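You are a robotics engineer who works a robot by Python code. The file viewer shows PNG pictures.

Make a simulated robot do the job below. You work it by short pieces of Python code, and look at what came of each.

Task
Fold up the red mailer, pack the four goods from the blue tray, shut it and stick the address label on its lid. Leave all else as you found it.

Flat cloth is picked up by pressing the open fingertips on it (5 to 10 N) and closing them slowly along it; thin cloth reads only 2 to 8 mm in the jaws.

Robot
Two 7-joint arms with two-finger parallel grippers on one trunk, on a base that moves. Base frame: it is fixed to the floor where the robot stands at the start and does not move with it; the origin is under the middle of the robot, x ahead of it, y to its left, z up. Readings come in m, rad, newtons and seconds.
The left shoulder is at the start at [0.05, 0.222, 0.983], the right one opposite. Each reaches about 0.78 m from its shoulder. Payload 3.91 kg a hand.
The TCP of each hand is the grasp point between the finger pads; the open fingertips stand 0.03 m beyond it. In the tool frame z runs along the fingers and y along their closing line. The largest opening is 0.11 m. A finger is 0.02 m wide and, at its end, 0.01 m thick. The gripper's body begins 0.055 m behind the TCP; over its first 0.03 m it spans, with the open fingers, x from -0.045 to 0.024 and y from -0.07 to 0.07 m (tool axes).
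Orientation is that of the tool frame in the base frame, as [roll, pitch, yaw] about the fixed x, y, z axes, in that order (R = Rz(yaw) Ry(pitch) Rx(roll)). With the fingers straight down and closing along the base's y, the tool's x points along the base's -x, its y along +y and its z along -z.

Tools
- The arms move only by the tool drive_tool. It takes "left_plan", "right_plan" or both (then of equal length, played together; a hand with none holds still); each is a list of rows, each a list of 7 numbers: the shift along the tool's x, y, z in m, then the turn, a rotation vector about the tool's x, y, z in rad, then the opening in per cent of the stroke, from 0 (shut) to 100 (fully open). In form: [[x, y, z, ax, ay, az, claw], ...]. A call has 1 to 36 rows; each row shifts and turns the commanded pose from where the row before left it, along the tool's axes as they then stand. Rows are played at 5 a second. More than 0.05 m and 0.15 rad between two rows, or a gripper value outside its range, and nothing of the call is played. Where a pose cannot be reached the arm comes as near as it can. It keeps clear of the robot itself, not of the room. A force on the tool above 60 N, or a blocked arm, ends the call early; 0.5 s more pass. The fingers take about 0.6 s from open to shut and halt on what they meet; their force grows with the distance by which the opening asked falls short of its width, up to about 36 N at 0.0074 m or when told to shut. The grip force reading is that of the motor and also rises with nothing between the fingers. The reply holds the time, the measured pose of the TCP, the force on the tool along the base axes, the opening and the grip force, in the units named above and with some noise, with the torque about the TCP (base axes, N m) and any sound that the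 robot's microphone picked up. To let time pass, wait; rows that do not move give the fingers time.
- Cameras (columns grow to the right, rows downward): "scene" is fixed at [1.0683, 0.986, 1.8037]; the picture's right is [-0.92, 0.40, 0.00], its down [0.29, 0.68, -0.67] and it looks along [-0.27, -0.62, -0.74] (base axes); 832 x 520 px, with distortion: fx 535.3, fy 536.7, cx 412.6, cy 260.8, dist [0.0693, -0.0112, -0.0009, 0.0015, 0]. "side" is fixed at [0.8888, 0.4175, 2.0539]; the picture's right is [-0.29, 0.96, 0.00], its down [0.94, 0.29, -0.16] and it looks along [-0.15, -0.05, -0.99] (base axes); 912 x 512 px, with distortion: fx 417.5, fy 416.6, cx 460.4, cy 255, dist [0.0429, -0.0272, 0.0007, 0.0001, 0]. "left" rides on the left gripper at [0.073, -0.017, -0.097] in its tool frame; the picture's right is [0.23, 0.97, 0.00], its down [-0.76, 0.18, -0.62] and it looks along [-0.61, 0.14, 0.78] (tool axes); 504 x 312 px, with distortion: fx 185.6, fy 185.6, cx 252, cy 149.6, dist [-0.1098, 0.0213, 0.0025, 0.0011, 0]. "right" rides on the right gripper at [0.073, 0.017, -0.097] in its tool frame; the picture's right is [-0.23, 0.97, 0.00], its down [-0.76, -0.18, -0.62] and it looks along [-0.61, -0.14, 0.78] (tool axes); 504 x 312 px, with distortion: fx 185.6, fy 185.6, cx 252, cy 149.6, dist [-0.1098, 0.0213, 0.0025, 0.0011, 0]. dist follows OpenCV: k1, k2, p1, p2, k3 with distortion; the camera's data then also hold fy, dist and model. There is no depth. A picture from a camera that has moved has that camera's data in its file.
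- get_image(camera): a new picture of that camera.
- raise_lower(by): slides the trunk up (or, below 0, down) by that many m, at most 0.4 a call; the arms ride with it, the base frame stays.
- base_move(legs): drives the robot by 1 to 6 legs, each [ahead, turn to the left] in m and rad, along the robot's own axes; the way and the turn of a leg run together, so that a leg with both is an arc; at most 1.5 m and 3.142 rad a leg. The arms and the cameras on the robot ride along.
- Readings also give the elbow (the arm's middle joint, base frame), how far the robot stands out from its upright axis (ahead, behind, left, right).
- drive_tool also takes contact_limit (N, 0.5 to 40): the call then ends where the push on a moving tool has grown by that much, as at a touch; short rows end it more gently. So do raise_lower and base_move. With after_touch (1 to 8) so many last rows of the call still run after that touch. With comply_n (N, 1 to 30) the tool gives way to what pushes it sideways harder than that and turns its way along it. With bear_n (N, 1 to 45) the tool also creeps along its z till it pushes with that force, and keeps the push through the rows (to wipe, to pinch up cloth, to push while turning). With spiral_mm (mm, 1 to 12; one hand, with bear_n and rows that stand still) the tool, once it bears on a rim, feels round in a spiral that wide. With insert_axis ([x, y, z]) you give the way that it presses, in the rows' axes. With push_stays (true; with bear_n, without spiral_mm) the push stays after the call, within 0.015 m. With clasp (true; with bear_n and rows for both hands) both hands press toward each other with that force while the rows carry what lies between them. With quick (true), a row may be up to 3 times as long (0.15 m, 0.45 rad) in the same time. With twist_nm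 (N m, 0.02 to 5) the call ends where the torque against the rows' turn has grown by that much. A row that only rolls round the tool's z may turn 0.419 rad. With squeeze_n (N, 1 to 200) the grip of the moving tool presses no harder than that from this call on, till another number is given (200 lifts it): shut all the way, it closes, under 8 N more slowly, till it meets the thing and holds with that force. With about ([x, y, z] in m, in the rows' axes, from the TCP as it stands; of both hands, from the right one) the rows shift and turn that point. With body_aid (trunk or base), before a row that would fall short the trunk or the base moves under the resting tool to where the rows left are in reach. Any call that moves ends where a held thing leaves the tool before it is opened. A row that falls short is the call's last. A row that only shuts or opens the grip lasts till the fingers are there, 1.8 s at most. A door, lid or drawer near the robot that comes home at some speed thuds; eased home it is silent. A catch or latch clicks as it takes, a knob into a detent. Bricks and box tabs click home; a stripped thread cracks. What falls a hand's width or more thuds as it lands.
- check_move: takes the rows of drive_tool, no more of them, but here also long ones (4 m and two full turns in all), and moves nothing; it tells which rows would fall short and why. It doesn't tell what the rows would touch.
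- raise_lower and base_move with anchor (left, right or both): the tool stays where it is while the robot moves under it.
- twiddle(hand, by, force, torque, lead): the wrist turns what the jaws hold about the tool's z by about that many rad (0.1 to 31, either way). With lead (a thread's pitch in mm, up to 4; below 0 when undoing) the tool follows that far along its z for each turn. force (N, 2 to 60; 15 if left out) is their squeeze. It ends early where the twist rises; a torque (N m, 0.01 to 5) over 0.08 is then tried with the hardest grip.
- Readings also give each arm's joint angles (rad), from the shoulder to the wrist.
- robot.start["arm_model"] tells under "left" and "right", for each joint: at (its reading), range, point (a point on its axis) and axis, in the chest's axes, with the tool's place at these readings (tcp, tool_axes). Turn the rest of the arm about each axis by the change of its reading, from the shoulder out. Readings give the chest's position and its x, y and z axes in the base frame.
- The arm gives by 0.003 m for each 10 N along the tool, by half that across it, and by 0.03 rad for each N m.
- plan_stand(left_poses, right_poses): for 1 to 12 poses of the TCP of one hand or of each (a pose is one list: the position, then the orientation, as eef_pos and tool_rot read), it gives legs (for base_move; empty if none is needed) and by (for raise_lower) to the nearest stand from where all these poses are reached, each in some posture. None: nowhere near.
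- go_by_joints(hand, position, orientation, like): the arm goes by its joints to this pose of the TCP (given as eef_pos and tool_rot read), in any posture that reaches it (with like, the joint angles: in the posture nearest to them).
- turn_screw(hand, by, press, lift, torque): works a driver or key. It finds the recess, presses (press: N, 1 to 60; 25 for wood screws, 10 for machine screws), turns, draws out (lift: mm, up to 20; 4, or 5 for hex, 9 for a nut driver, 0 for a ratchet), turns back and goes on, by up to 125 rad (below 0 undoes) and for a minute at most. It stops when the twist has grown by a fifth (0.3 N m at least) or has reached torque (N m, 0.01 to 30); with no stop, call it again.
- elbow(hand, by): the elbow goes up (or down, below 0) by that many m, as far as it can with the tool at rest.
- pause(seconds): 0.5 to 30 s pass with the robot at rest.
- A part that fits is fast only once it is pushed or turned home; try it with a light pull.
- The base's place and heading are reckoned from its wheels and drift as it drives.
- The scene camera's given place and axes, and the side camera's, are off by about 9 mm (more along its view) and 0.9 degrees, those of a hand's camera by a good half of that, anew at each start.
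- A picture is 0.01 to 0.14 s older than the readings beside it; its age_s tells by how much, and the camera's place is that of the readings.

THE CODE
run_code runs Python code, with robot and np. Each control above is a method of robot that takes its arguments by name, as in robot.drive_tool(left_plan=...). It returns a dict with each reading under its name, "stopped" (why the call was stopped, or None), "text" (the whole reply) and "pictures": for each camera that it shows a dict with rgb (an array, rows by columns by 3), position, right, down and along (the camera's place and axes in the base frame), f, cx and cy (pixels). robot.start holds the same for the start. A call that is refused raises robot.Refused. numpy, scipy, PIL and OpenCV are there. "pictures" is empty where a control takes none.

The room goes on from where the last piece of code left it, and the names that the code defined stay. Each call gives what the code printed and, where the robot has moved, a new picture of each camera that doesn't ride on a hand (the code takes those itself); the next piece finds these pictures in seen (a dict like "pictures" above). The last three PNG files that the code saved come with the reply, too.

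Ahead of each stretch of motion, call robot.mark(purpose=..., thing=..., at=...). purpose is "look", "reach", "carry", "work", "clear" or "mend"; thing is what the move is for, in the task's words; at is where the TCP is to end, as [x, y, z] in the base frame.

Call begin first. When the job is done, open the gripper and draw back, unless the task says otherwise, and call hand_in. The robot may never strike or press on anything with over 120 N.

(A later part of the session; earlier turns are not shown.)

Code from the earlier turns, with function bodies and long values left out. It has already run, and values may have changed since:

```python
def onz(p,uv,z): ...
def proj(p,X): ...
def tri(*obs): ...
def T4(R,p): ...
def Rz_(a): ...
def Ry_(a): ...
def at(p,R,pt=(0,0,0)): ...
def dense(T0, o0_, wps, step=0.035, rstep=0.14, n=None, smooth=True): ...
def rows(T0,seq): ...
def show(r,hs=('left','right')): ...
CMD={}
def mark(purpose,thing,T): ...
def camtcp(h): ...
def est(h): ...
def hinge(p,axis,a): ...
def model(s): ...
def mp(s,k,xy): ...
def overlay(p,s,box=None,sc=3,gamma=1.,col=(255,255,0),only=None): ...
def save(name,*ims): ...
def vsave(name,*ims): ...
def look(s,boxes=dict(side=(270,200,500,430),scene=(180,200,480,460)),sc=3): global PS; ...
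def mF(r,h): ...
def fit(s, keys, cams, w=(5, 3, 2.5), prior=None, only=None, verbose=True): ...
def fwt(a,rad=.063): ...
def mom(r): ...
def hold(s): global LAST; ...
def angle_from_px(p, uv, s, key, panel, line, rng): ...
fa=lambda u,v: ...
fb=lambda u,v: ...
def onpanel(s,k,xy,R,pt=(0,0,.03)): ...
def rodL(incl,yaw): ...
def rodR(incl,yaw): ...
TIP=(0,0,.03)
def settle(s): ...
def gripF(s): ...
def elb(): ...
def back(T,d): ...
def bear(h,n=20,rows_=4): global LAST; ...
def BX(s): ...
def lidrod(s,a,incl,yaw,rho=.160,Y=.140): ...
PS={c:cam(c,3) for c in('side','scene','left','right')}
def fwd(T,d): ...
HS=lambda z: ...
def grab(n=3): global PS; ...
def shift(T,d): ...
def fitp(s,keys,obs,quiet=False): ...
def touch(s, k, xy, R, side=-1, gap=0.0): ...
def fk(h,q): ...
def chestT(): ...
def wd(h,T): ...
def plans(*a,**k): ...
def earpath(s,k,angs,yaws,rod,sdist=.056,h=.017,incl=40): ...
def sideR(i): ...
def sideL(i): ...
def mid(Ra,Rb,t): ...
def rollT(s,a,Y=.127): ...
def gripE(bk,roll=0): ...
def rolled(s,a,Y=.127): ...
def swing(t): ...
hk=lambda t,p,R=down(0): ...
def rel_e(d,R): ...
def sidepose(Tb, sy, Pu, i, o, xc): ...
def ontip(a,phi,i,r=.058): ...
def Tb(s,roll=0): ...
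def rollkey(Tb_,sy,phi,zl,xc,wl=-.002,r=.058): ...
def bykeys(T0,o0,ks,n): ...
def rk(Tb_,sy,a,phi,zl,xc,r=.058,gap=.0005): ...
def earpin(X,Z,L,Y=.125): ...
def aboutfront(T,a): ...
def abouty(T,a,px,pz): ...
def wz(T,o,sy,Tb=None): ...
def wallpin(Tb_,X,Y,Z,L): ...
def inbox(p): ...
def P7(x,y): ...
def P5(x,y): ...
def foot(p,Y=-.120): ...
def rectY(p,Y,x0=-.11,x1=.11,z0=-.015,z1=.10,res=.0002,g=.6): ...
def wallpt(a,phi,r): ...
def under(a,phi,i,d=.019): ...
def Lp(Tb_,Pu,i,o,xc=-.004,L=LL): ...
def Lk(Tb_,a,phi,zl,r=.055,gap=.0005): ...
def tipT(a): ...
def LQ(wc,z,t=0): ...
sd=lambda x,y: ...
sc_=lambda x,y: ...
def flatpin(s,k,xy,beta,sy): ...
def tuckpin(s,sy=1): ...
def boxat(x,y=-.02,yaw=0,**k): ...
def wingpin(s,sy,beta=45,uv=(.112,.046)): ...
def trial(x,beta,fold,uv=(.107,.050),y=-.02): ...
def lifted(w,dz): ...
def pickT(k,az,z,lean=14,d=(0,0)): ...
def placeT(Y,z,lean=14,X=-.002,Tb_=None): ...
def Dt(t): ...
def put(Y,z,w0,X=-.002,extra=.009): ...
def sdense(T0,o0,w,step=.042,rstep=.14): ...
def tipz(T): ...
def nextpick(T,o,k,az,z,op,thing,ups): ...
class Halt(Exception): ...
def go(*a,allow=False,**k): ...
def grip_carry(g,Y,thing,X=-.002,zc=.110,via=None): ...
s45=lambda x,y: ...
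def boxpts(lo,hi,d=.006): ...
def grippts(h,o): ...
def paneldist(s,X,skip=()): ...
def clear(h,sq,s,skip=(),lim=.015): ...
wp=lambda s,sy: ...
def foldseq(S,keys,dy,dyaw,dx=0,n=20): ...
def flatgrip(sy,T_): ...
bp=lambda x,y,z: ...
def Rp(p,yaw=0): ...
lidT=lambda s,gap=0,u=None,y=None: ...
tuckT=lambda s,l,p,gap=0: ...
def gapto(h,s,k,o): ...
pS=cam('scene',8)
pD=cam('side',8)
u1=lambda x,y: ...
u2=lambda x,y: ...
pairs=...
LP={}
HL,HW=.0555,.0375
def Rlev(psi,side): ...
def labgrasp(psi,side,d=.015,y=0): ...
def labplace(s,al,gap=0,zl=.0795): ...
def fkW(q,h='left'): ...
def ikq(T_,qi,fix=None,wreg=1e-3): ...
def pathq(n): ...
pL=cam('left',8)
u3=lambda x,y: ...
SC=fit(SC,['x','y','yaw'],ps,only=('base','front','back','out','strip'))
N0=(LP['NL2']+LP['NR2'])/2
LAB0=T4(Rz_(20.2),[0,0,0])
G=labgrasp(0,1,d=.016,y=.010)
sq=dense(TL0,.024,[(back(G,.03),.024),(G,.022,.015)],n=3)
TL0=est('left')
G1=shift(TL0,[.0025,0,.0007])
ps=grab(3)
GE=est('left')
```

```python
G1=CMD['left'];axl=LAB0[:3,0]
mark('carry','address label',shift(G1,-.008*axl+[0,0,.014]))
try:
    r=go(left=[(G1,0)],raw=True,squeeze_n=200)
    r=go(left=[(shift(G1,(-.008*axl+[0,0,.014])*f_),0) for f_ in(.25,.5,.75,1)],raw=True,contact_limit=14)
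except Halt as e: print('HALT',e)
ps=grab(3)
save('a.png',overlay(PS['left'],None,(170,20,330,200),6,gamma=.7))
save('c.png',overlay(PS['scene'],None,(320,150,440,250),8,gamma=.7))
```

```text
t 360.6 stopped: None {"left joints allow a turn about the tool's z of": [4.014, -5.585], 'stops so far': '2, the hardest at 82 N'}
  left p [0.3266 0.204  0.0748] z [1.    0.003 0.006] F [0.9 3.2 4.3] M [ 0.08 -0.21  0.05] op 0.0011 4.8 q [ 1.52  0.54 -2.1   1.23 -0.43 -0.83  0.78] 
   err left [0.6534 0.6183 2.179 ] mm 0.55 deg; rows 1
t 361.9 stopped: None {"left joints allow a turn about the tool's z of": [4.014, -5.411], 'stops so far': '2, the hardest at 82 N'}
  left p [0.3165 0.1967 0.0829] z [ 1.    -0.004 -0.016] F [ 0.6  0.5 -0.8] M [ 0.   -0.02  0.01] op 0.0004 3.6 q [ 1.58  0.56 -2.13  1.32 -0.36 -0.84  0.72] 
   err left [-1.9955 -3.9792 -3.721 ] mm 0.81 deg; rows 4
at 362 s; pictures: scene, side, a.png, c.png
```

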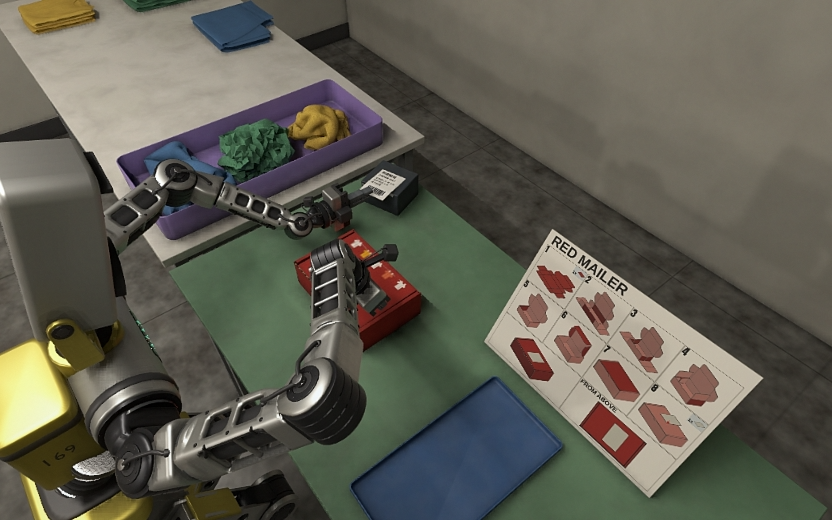

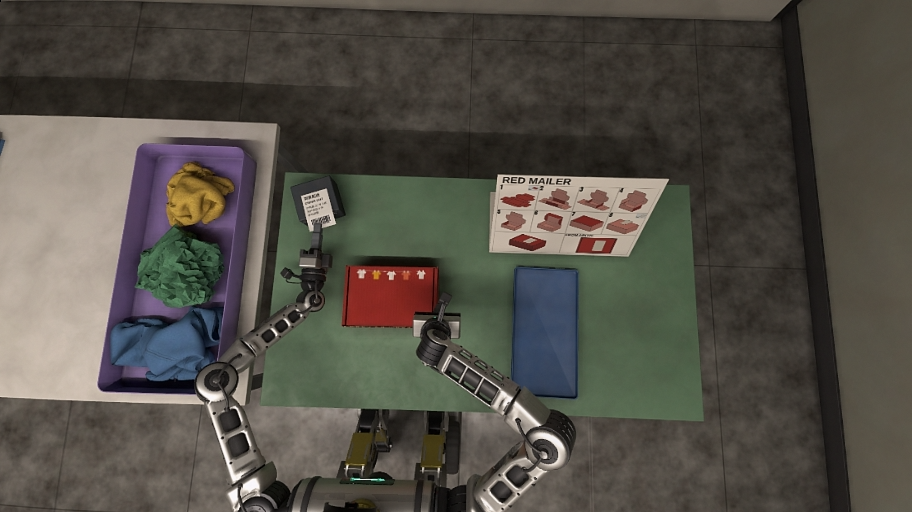

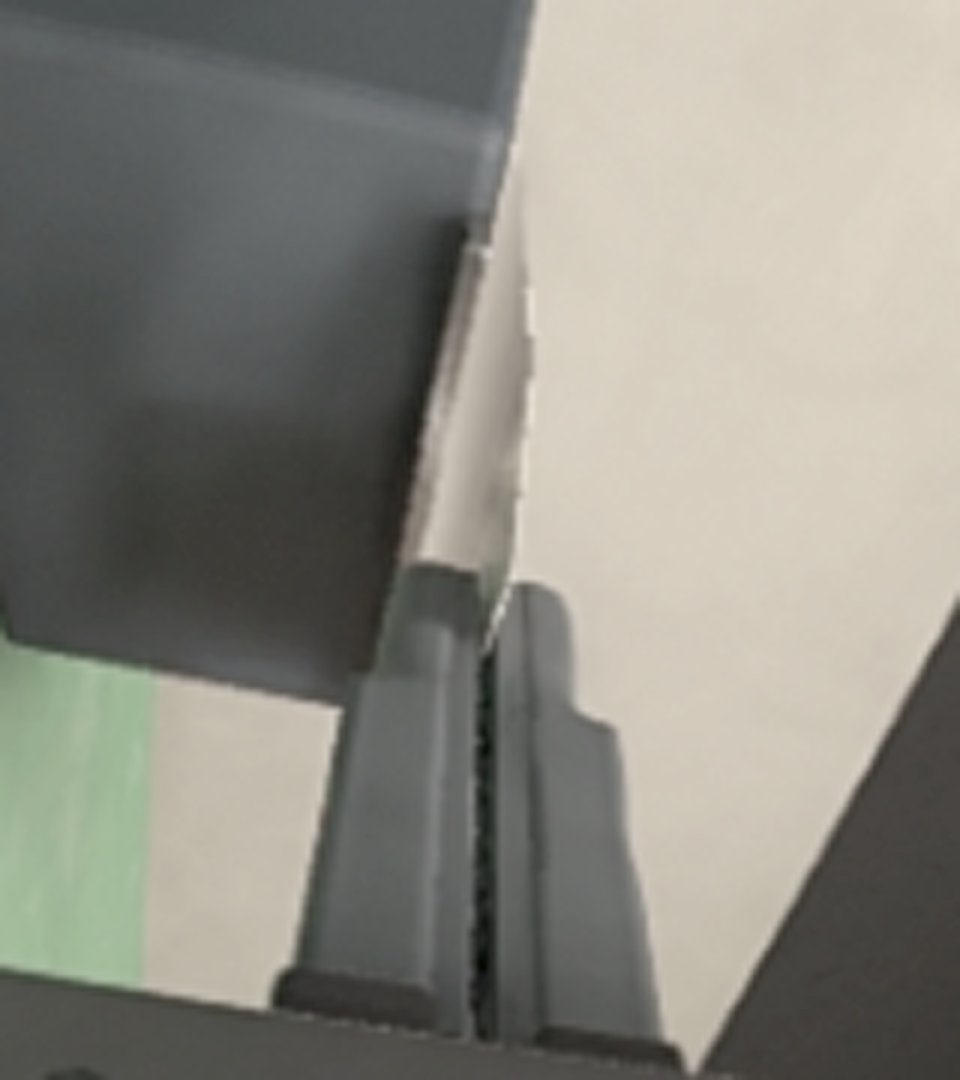

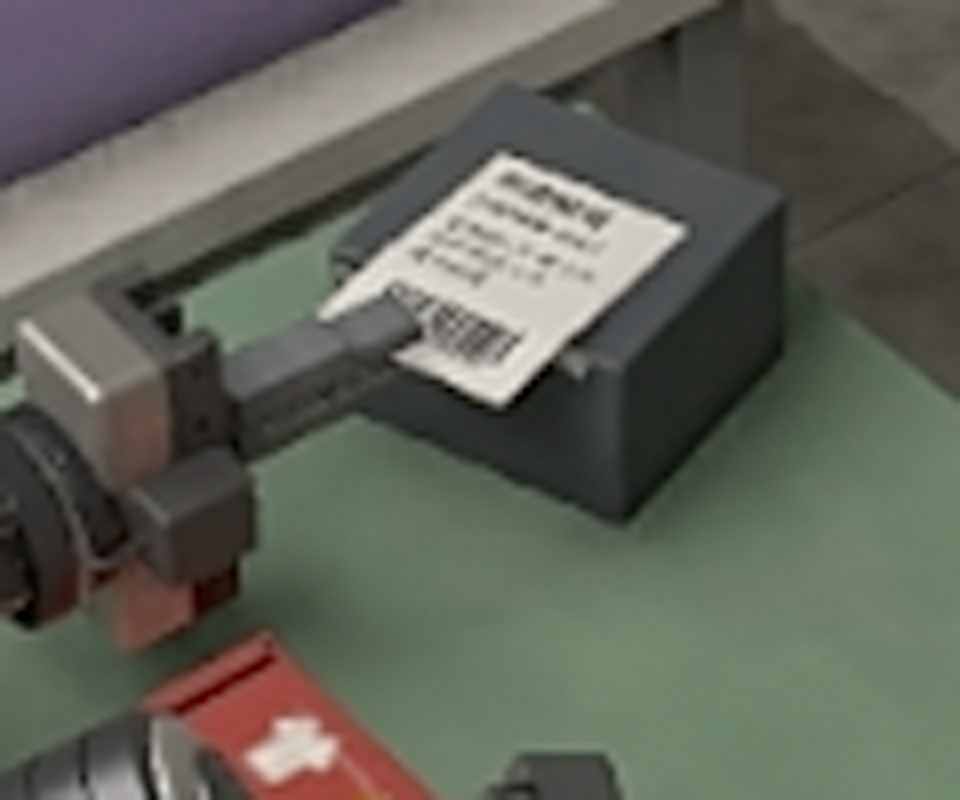

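```python
TL0=est('left')
M1=at([.285,.17,.165],Rlev(-6,1),TIP)
sq=dense(TL0,0,[(shift(TL0,[-.008,-.003,.04]),0,.018),(M1,0,.025)])
print(len(sq));clear('left',sq,SC,lim=.025)
mark('carry','address label',labplace(SC,8)@np.linalg.inv(LAB0)@GE)
try:
    r=go(left=sq,raw=True,start={'left':TL0})
except Halt as e: print('HALT',e)
ps=grab(4)
save('a.png',overlay(PS['left'],None,(130,0,330,200),5,gamma=.7))
save('b.png',overlay(PS['right'],None,(0,0,250,200),5,gamma=.7))
save('c.png',overlay(PS['scene'],None,(310,150,430,250),6,gamma=.7),overlay(PS['side'],None,(280,190,380,290),6,gamma=.7))
```

```text
6
t 363.5 stopped: None {"left joints allow a turn about the tool's z of": [3.84, -5.061], 'stops so far': '2, the hardest at 82 N'}
  left p [0.2558 0.1746 0.1694] z [ 0.995 -0.105  0.005] F [-0.1 -0.6  0.6] M [0. 0. 0.] op 0.0004 3.2 q [ 1.83  0.73 -2.16  1.73 -0.25 -0.89  0.58] 
   err left [0.6642 1.4248 4.3586] mm 0.32 deg; rows 6
at 363 s; pictures: scene, side, a.png, b.png, c.png
```

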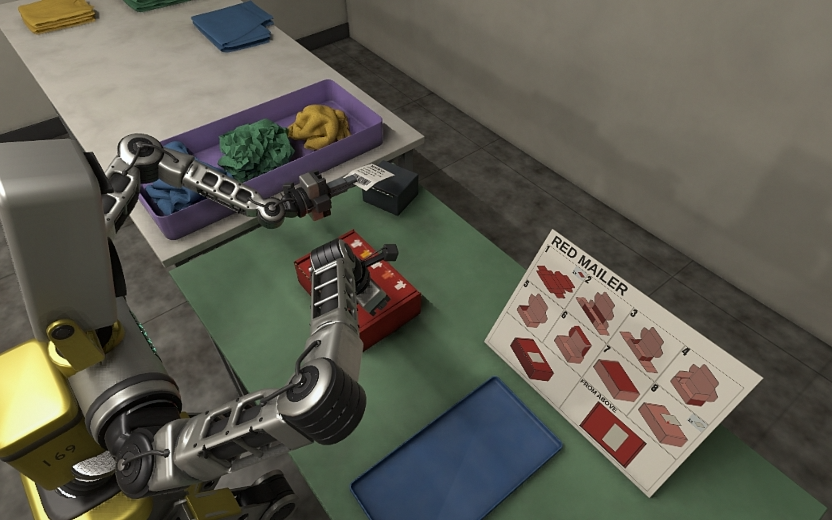

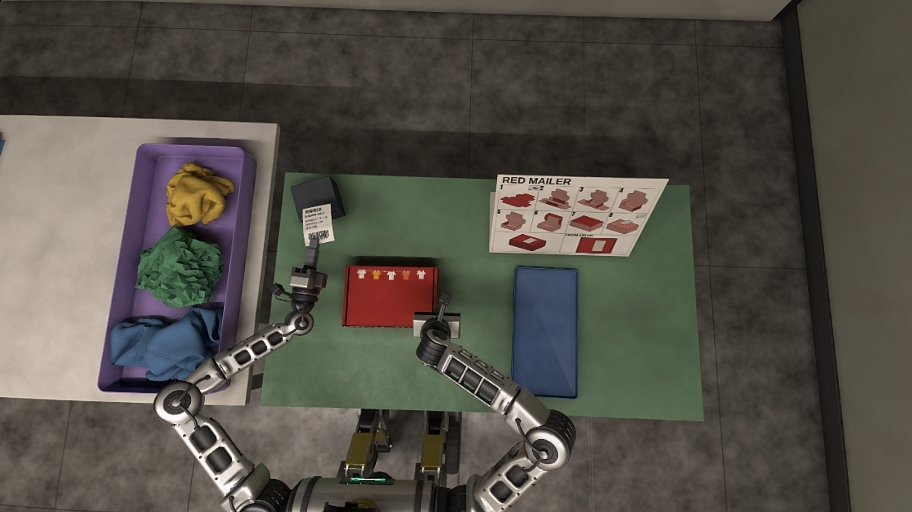

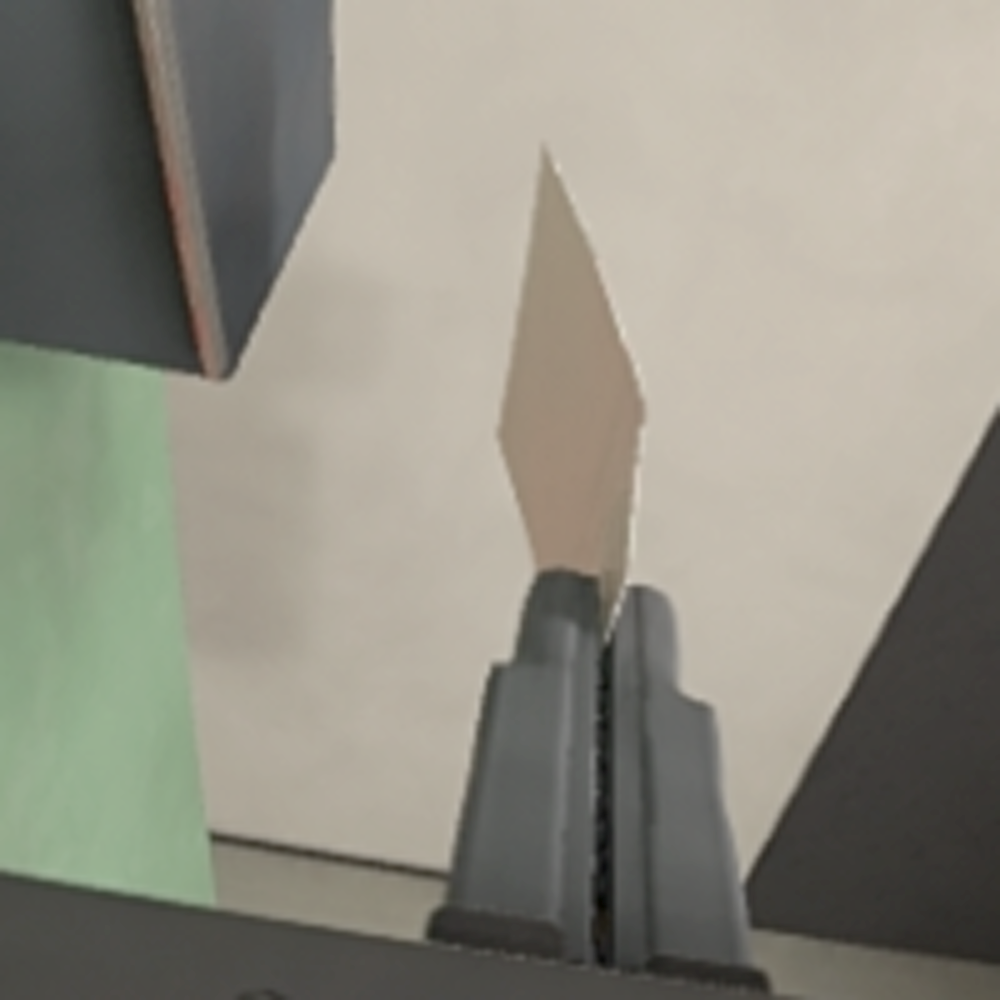

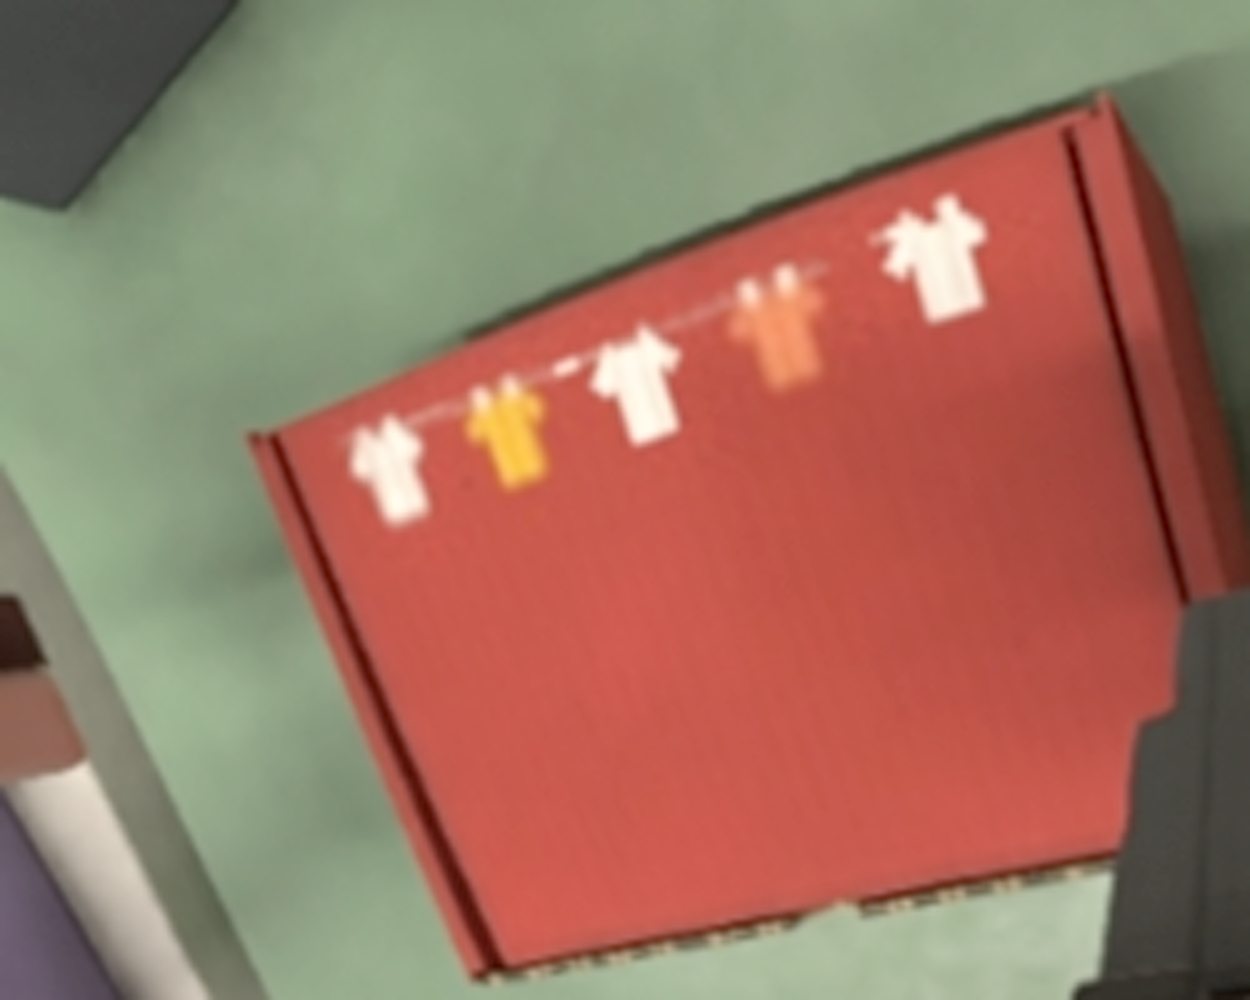

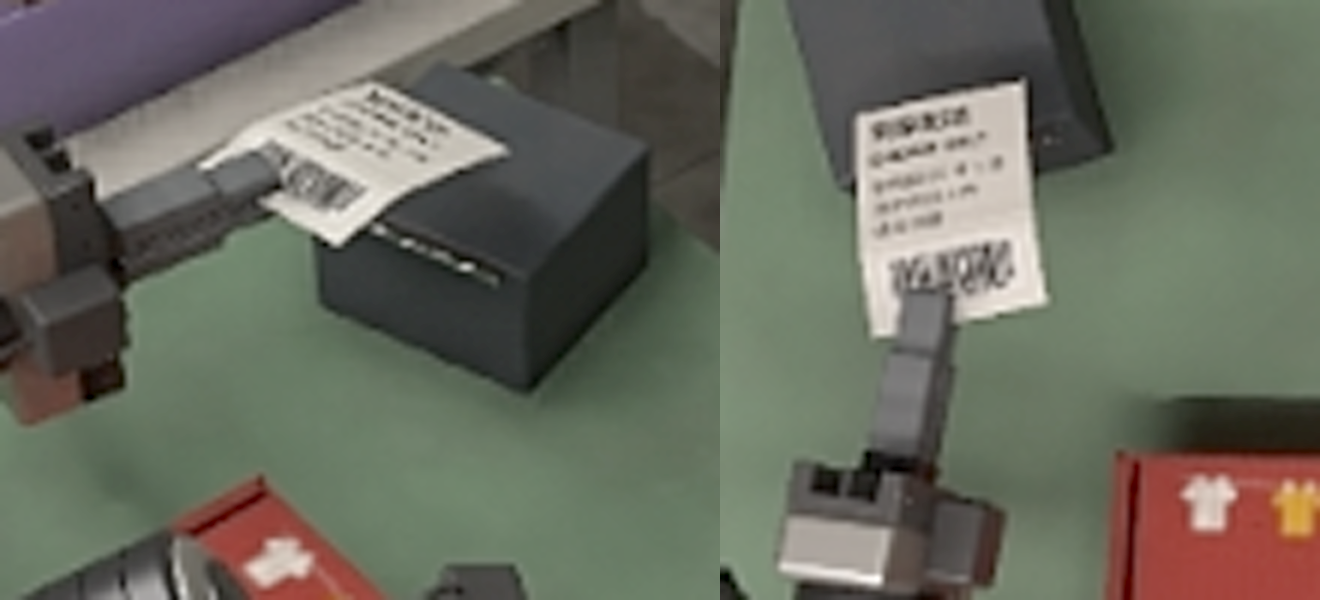

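```python
uv=lambda x,y,sc,x0,y0:((x+.5)/sc-.5+x0,(y+.5)/sc-.5+y0)
E_=est('left');Ei=np.linalg.inv(E_);LT={}
obs={'FL':((373,82),(855,113),(545,142)),'FR':((510,150),(1024,78),(498,433)),'NR':((338,246),(1048,302),None),'NL':((199,162),(872,338),None)}
GHa=np.linalg.inv(LAB0)@GE
for k,(a,b,c_) in obs.items():
    o_=[(PS['scene'],uv(*a,6,310,150)),(PS['side'],uv(b[0]-720,b[1],6,280,190))]+([(PS['left'],uv(*c_,5,130,0))] if c_ else [])
    X,e=tri(*o_);LT[k]=(Ei@np.r_[X,1])[:3];print(k,X,round(e*1000,1),'label frame',(GHa@np.r_[LT[k],1])[:3])
print(GHa)
```

```text
FL [0.3718 0.2216 0.1425] 2.0 label frame [ 0.0548  0.0359 -0.0244]
FR [0.3912 0.1484 0.1423] 2.7 label frame [ 0.0557 -0.0398 -0.0248]
NR [0.2838 0.1214 0.1632] 0.5 label frame [-0.055  -0.0398 -0.0038]
NL [0.265  0.1935 0.169 ] 0.6 label frame [-0.0556  0.0347  0.0022]
[[ 0.3447 -0.0031  0.9387 -0.0688]
 [ 0.9387  0.0001 -0.3447  0.0187]
 [ 0.001   1.      0.0029  0.002 ]
 [ 0.      0.      0.      1.    ]]
at 363 s; pictures: none, as the robot has not moved
```

```python
Bq=BX(SC);ZL=.0795
FLt,FRt=LT['FL'],LT['FR'];Ft=(FLt+FRt)/2
ex=Ft-(LT['NL']+LT['NR'])/2;ey=(LT['FL']+LT['NL']-LT['FR']-LT['NR'])/2
rel=(np.degrees(np.arctan2(ex[0],ex[2]))+np.degrees(np.arctan2(-ey[2],ey[0])))/2;print('label yaw in hand',rel,np.degrees(np.arctan2(ex[0],ex[2])))
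RP=Rz_(SC['yaw'])@Ry_(5)@Rlev(-rel,1)
TOUCH=at(bp(.0545,-.0186,ZL),RP,Ft);HOV=shift(TOUCH,[0,0,.014]);print('tip at touch',np.linalg.inv(Bq)@TOUCH@[0,0,.03,1])
TL0=est('left');tp=(HOV@[0,0,.03,1])[:3]
w=[(at([.165,.075,.17],mid(TL0[:3,:3],RP,.6),TIP),0),(at(tp+[.002,.012,.022],RP,TIP),0),(HOV,0,.015)]
sq=sdense(TL0,0,w,step=.032);clear('left',sq,SC,lim=.025);print(len(sq),[round(float((a@np.r_[Ft,1])[2]),3) for a,_ in sq])
c=robot.check_move(left_plan=rows(TL0,sq+[(shift(TOUCH,[0,0,-.016]),0)]));print(c['text']);assert 'every row' in c['text']
mark('carry','address label',shift(TOUCH,[-.003,0,-.014]))
try:
    r=go(left=sq,raw=True,start={'left':TL0})
except Halt as e: print('HALT',e)
ps=grab(4)
save('a.png',overlay(PS['left'],None,(130,0,330,200),5,gamma=.7))
save('b.png',overlay(PS['right'],None,(0,0,250,220),4.5))
save('c.png',overlay(PS['scene'],None,(290,210,430,350),5,gamma=.7),overlay(PS['side'],None,(330,250,450,370),6,gamma=.7))
```

```text
label yaw in hand 20.608067328043283 20.48451356184023
tip at touch [-0.0384 -0.0075  0.1147  1.    ]
10 [0.142, 0.142, 0.141, 0.139, 0.138, 0.134, 0.127, 0.118, 0.108, 0.094]
every row is in reach
t 365.8 stopped: None {"left joints allow a turn about the tool's z of": [4.189, -4.189], 'stops so far': '2, the hardest at 82 N'}
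  left p [ 0.0777 -0.0182  0.1314] z [ 0.933 -0.35  -0.085] F [-0.2  0.3  0.3] M [-0.02  0.01 -0.01] op 0.0004 3.6 q [ 1.72  0.41 -2.08  2.22 -0.14 -1.43  0.47] 
   err left [-1.1112  0.1037  0.2257] mm 0.28 deg; rows 10
at 366 s; pictures: scene, side, a.png, b.png, c.png
```

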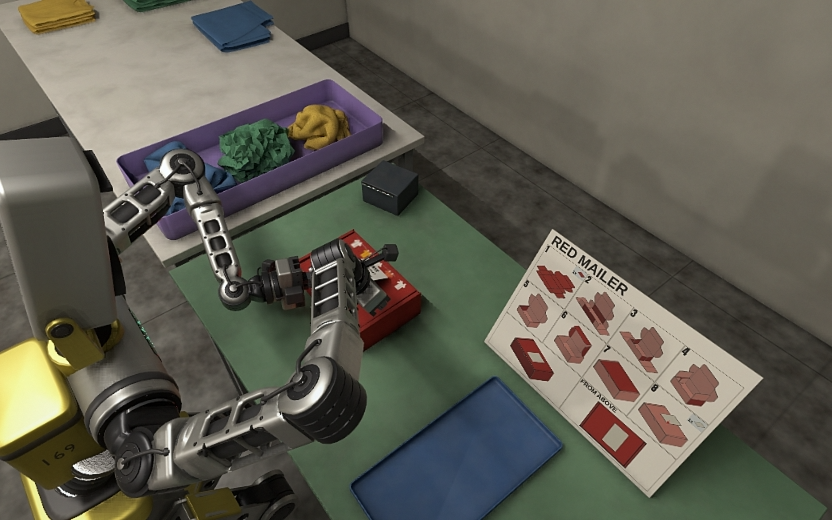

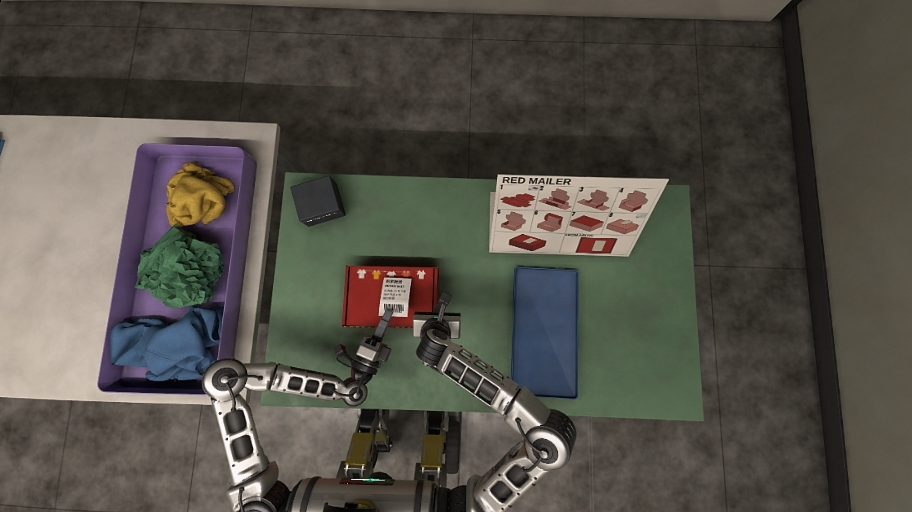

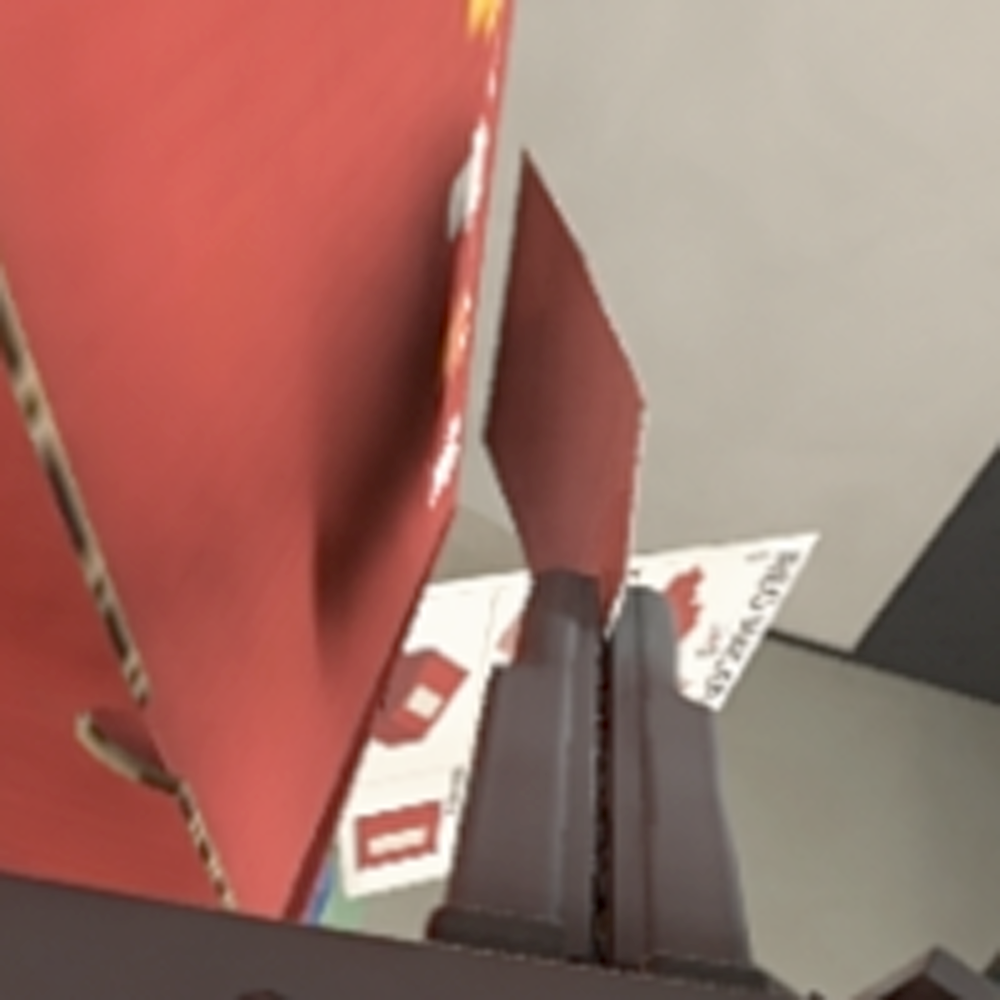

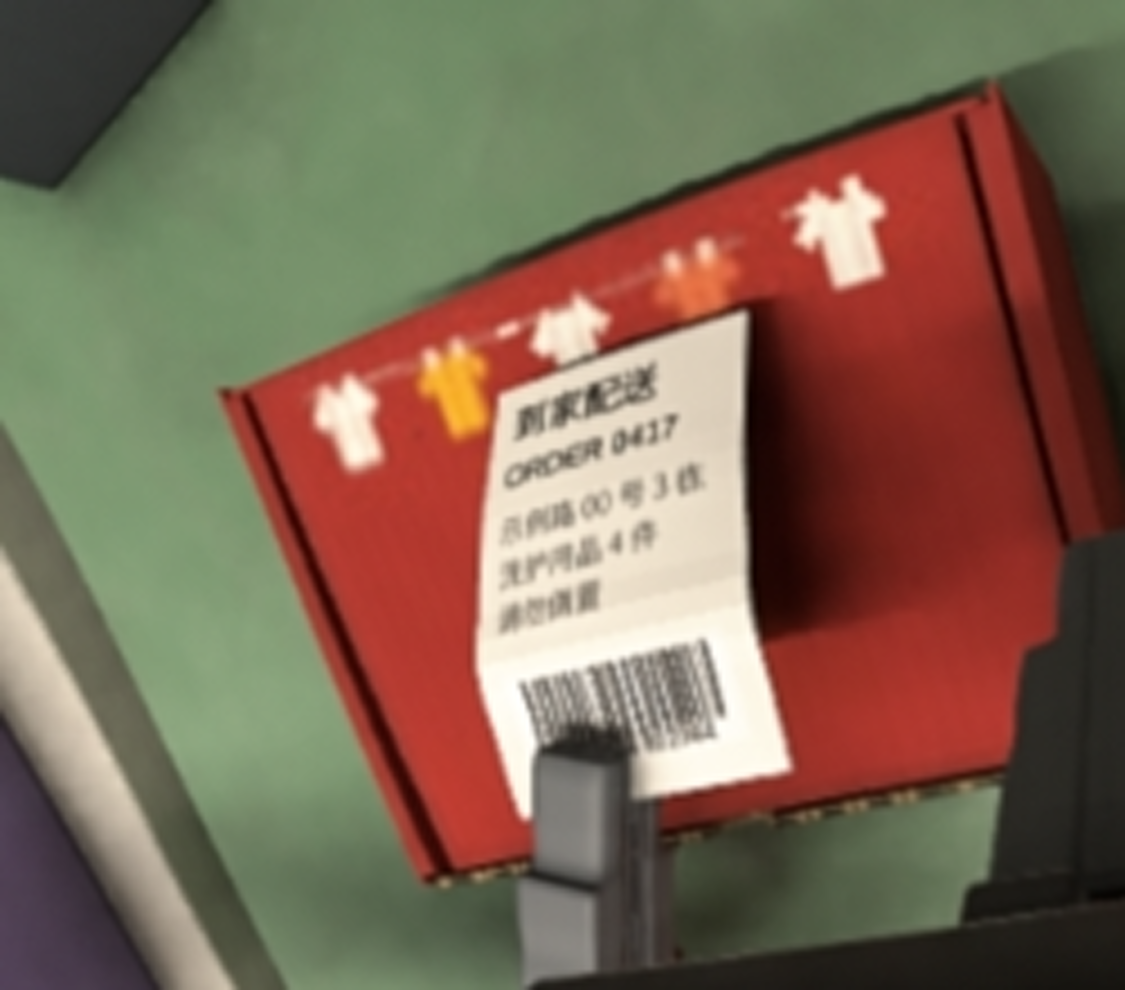

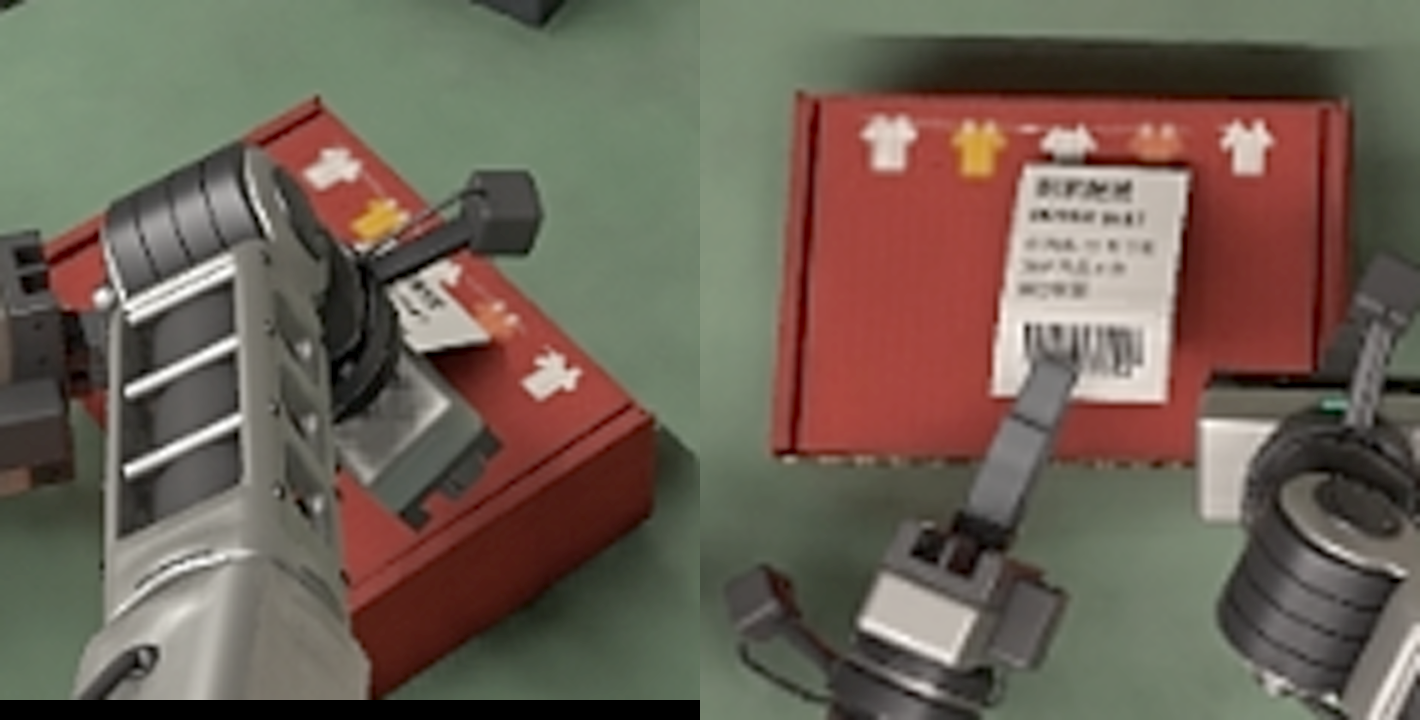

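```python
Bi=np.linalg.inv(Bq)
R_=lambda x,y:(PS['right'],uv(x,y,4.5,0,0));D_=lambda x,y:(PS['side'],uv(x-700,y,6,330,250));L_=lambda x,y:(PS['left'],uv(x,y,5,130,0))
for k,o_ in{'FL':[R_(500,393),D_(1025,165),L_(524,148)],'FR':[R_(749,308),D_(1190,170),L_(484,438),(PS['scene'],uv(491,340,5,290,210))],'NR':[R_(792,769),D_(1167,402)]}.items():
    X,e=tri(*o_);print(k,(Bi@np.r_[X,1])[:3],round(e*1000,1))
for nm,o_,z in(('side BL',D_(798,91),.081),('side BR',D_(1351,101),.081),('side FL',D_(772,458),.081),('side lNL',D_(991,396),.132),('side lNR',D_(1167,402),.128),('side lFL',D_(1025,165),.091),('side lFR',D_(1190,170),.091),('r BL',R_(220,388),.081),('r BR',R_(998,82),.081),('r FL',R_(425,884),.081)):
    print(nm,(Bi@np.r_[onz(*o_,z),1])[:3])
print(Bi@est('left')@[0,0,.03,1])
```

```text
FL [0.051  0.0187 0.0911] 1.2
FR [ 0.0508 -0.0571  0.0906] 1.7
NR [-0.0553 -0.0569  0.1302] 0.4
side BL [0.085  0.1286 0.081 ]
side BR [ 0.0878 -0.1301  0.081 ]
side FL [-0.0845  0.1278  0.081 ]
side lNL [-0.0544  0.0204  0.132 ]
side lNR [-0.0549 -0.0564  0.128 ]
side lFL [0.0522 0.019  0.091 ]
side lFR [ 0.0521 -0.0573  0.091 ]
r BL [0.0835 0.1256 0.081 ]
r BR [ 0.085  -0.1284  0.081 ]
r FL [-0.0834  0.1239  0.081 ]
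[-0.0403 -0.0075  0.1285  1.    ]
at 366 s; pictures: none, as the robot has not moved
```

```python
TL0=CMD['left'];TR0=est('right')
dl=[(.003,0,-.006),(.0038,0,-.0115),(.0015,0,-.018),(0,0,-.0245),(-.0012,0,-.031)]
pl=[(shift(TL0,d),0) for d in dl]
RPr=Rz_(SC['yaw'])@Rp(88)
prs=lambda x,z:at(bp(x,-.0186,z),RPr,TIP)
pr=dense(TR0,0,[(at(bp(.018,-.06,.135),mid(TR0[:3,:3],RPr,.75),TIP),.025),(prs(.038,.102),.03)],n=5)
A=np.array(rows(TR0,pr));print(np.linalg.norm(A[:,:3],axis=1),np.linalg.norm(A[:,3:6],axis=1))
clear('left',pl,SC,lim=.02)
c=robot.check_move(left_plan=rows(TL0,pl),right_plan=rows(TR0,pr));print(c['text']);assert 'every row' in c['text']
mark('carry','address label',pl[-1][0])
try:
    r=go(left=pl,right=pr,raw=True,start={'left':TL0,'right':TR0})
except Halt as e: print('HALT',e)
ps=grab(4)
save('a.png',overlay(PS['left'],None,(130,0,330,200),5,gamma=.7))
save('b.png',overlay(PS['right'],None,None,2.5))
print(Bi@est('left')@[0,0,.03,1],Bi@est('right')@[0,0,.03,1])
```

```text
[0.0331 0.0309 0.0289 0.0289 0.0329] [0.0961 0.0961 0.0961 0.0592 0.0537]
  left 2 ['finger-lid 20']
  left 3 ['finger-lid 13']
  left 4 ['finger-lid 7']
every row is in reach
t 367.9 stopped: None {"left joints allow a turn about the tool's z of": [4.014, -4.189], "right joints allow a turn about the tool's z of": [2.443, -3.665], 'stops so far': '2, the hardest at 82 N'}
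  left p [ 0.077  -0.0208  0.0973] z [ 0.932 -0.351 -0.085] F [0.1 0.1 0.6] M [0.   0.04 0.  ] op 0.0004 3.7 q [ 1.65  0.38 -2.14  2.17 -0.23 -1.44  0.51] 
  right p [ 0.183  -0.0394  0.1369] z [ 0.039  0.004 -0.999] F [ 0.1 -0.  -0.1] M [-0.02  0.03  0.02] op 0.0297 0.0 q [ 1.9  -0.02 -1.98  0.78 -1.08  1.5   0.72] 
   err left [-0.6723 -2.4888 -2.8743] mm 0.32 deg; rows 5
   err right [0.637  0.0828 4.8769] mm 0.31 deg; rows 5
[-0.0404 -0.0096  0.0951  1.    ] [ 0.0393 -0.0194  0.1061  1.    ]
at 368 s; pictures: scene, side, a.png, b.png
```

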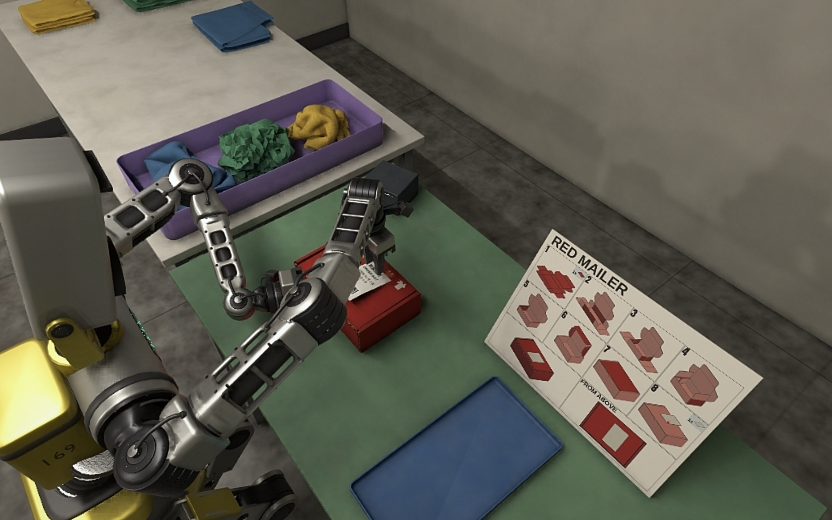

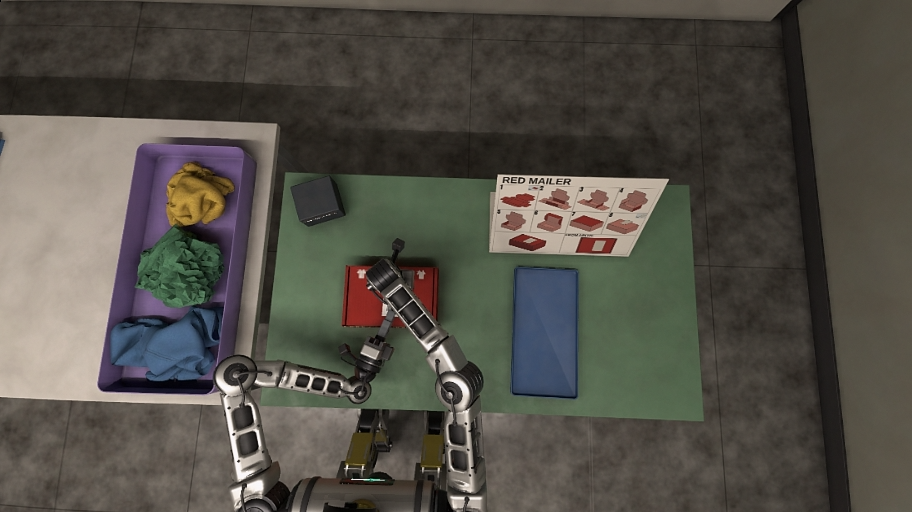

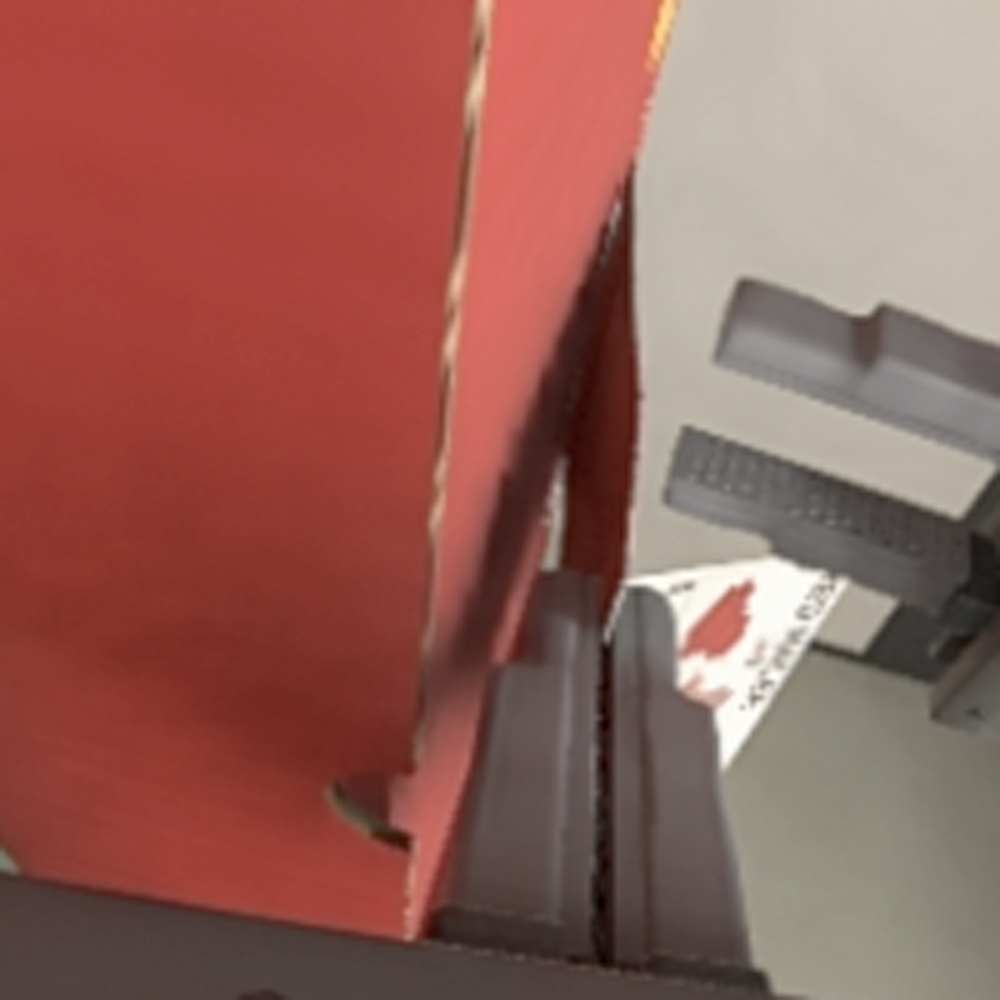

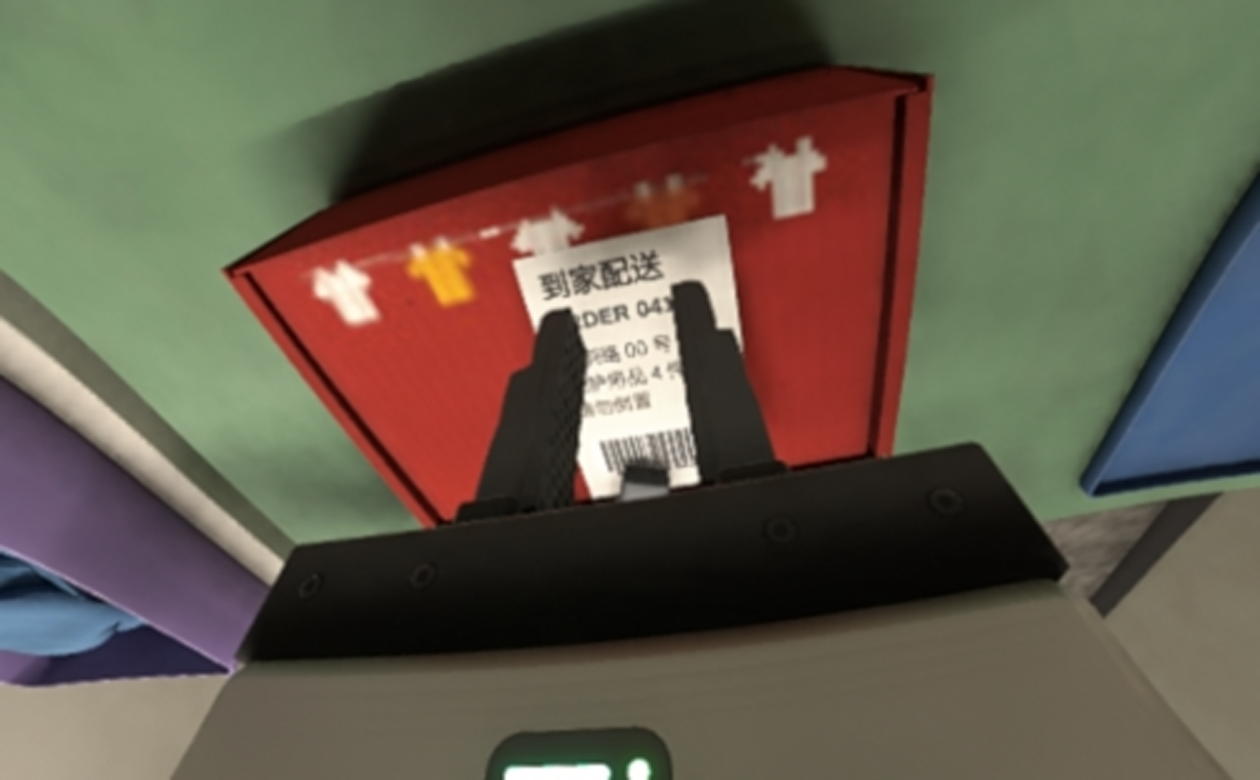

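```python
for nm,p_,z in(('FL',(513,262),.080),('FR',(725,214),.080),('BL',(222,270),.081),('BR',(934,76),.081)): print(nm,(Bi@np.r_[onz(PS['right'],uv(*p_,2.5,0,0),z),1])[:3])
FLm,FRm=[(Bi@np.r_[onz(PS['right'],uv(*p_,2.5,0,0),.08),1])[:3] for p_ in((513,262),(725,214))]
assert abs((FLm[1]+FRm[1])/2+.0186)<.005 and abs(FLm[0]-FRm[0])<.004
TR0=est('right');P1=prs(.040,.0795-.0035)
mark('work','address label',P1)
try:
    r=go(right=[(prs(.040,.093),.03),(prs(.040,.084),.03),(prs(.040,.080),.03),(P1,.03),(P1,.03)],raw=True,start={'right':TR0});show(r)
except Halt as e: print('HALT',e)
ps=grab(3)
save('a.png',overlay(PS['left'],None,(130,0,330,200),5,gamma=.7))
save('b.png',overlay(PS['right'],None,None,2.5))
```

```text
FL [0.0573 0.015  0.08  ]
FR [ 0.0569 -0.0598  0.08  ]
BL [0.0847 0.1257 0.081 ]
BR [ 0.0864 -0.126   0.081 ]
t 369.0 stopped: None {"right joints allow a turn about the tool's z of": [2.443, -3.665], 'stops so far': '2, the hardest at 82 N'}
  right p [ 0.1844 -0.0391  0.1109] z [ 0.034 -0.001 -0.999] F [-1.   0.4  9.8] M [0.07 0.1  0.03] op 0.0301 0.1 q [ 1.85 -0.01 -1.99  0.81 -1.1   1.45  0.74] 
   err right [0.0919 0.3248 4.8769] mm 0.12 deg; rows 5
t 369.0 stopped: None {"right joints allow a turn about the tool's z of": [2.443, -3.665], 'stops so far': '2, the hardest at 82 N'}
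  left p [ 0.0769 -0.0207  0.0978] z [ 0.933 -0.349 -0.082] F [ 1.2  0.7 -0.1] M [ 0.03  0.01 -0.07] op 0.0004 3.4 q [ 1.65  0.38 -2.14  2.16 -0.23 -1.44  0.51] 
  right p [ 0.1844 -0.0391  0.1109] z [ 0.034 -0.001 -0.999] F [-1.   0.4  9.8] M [0.07 0.1  0.03] op 0.0301 0.1 q [ 1.85 -0.01 -1.99  0.81 -1.1   1.45  0.74]
at 369 s; pictures: scene, side, a.png, b.png
```

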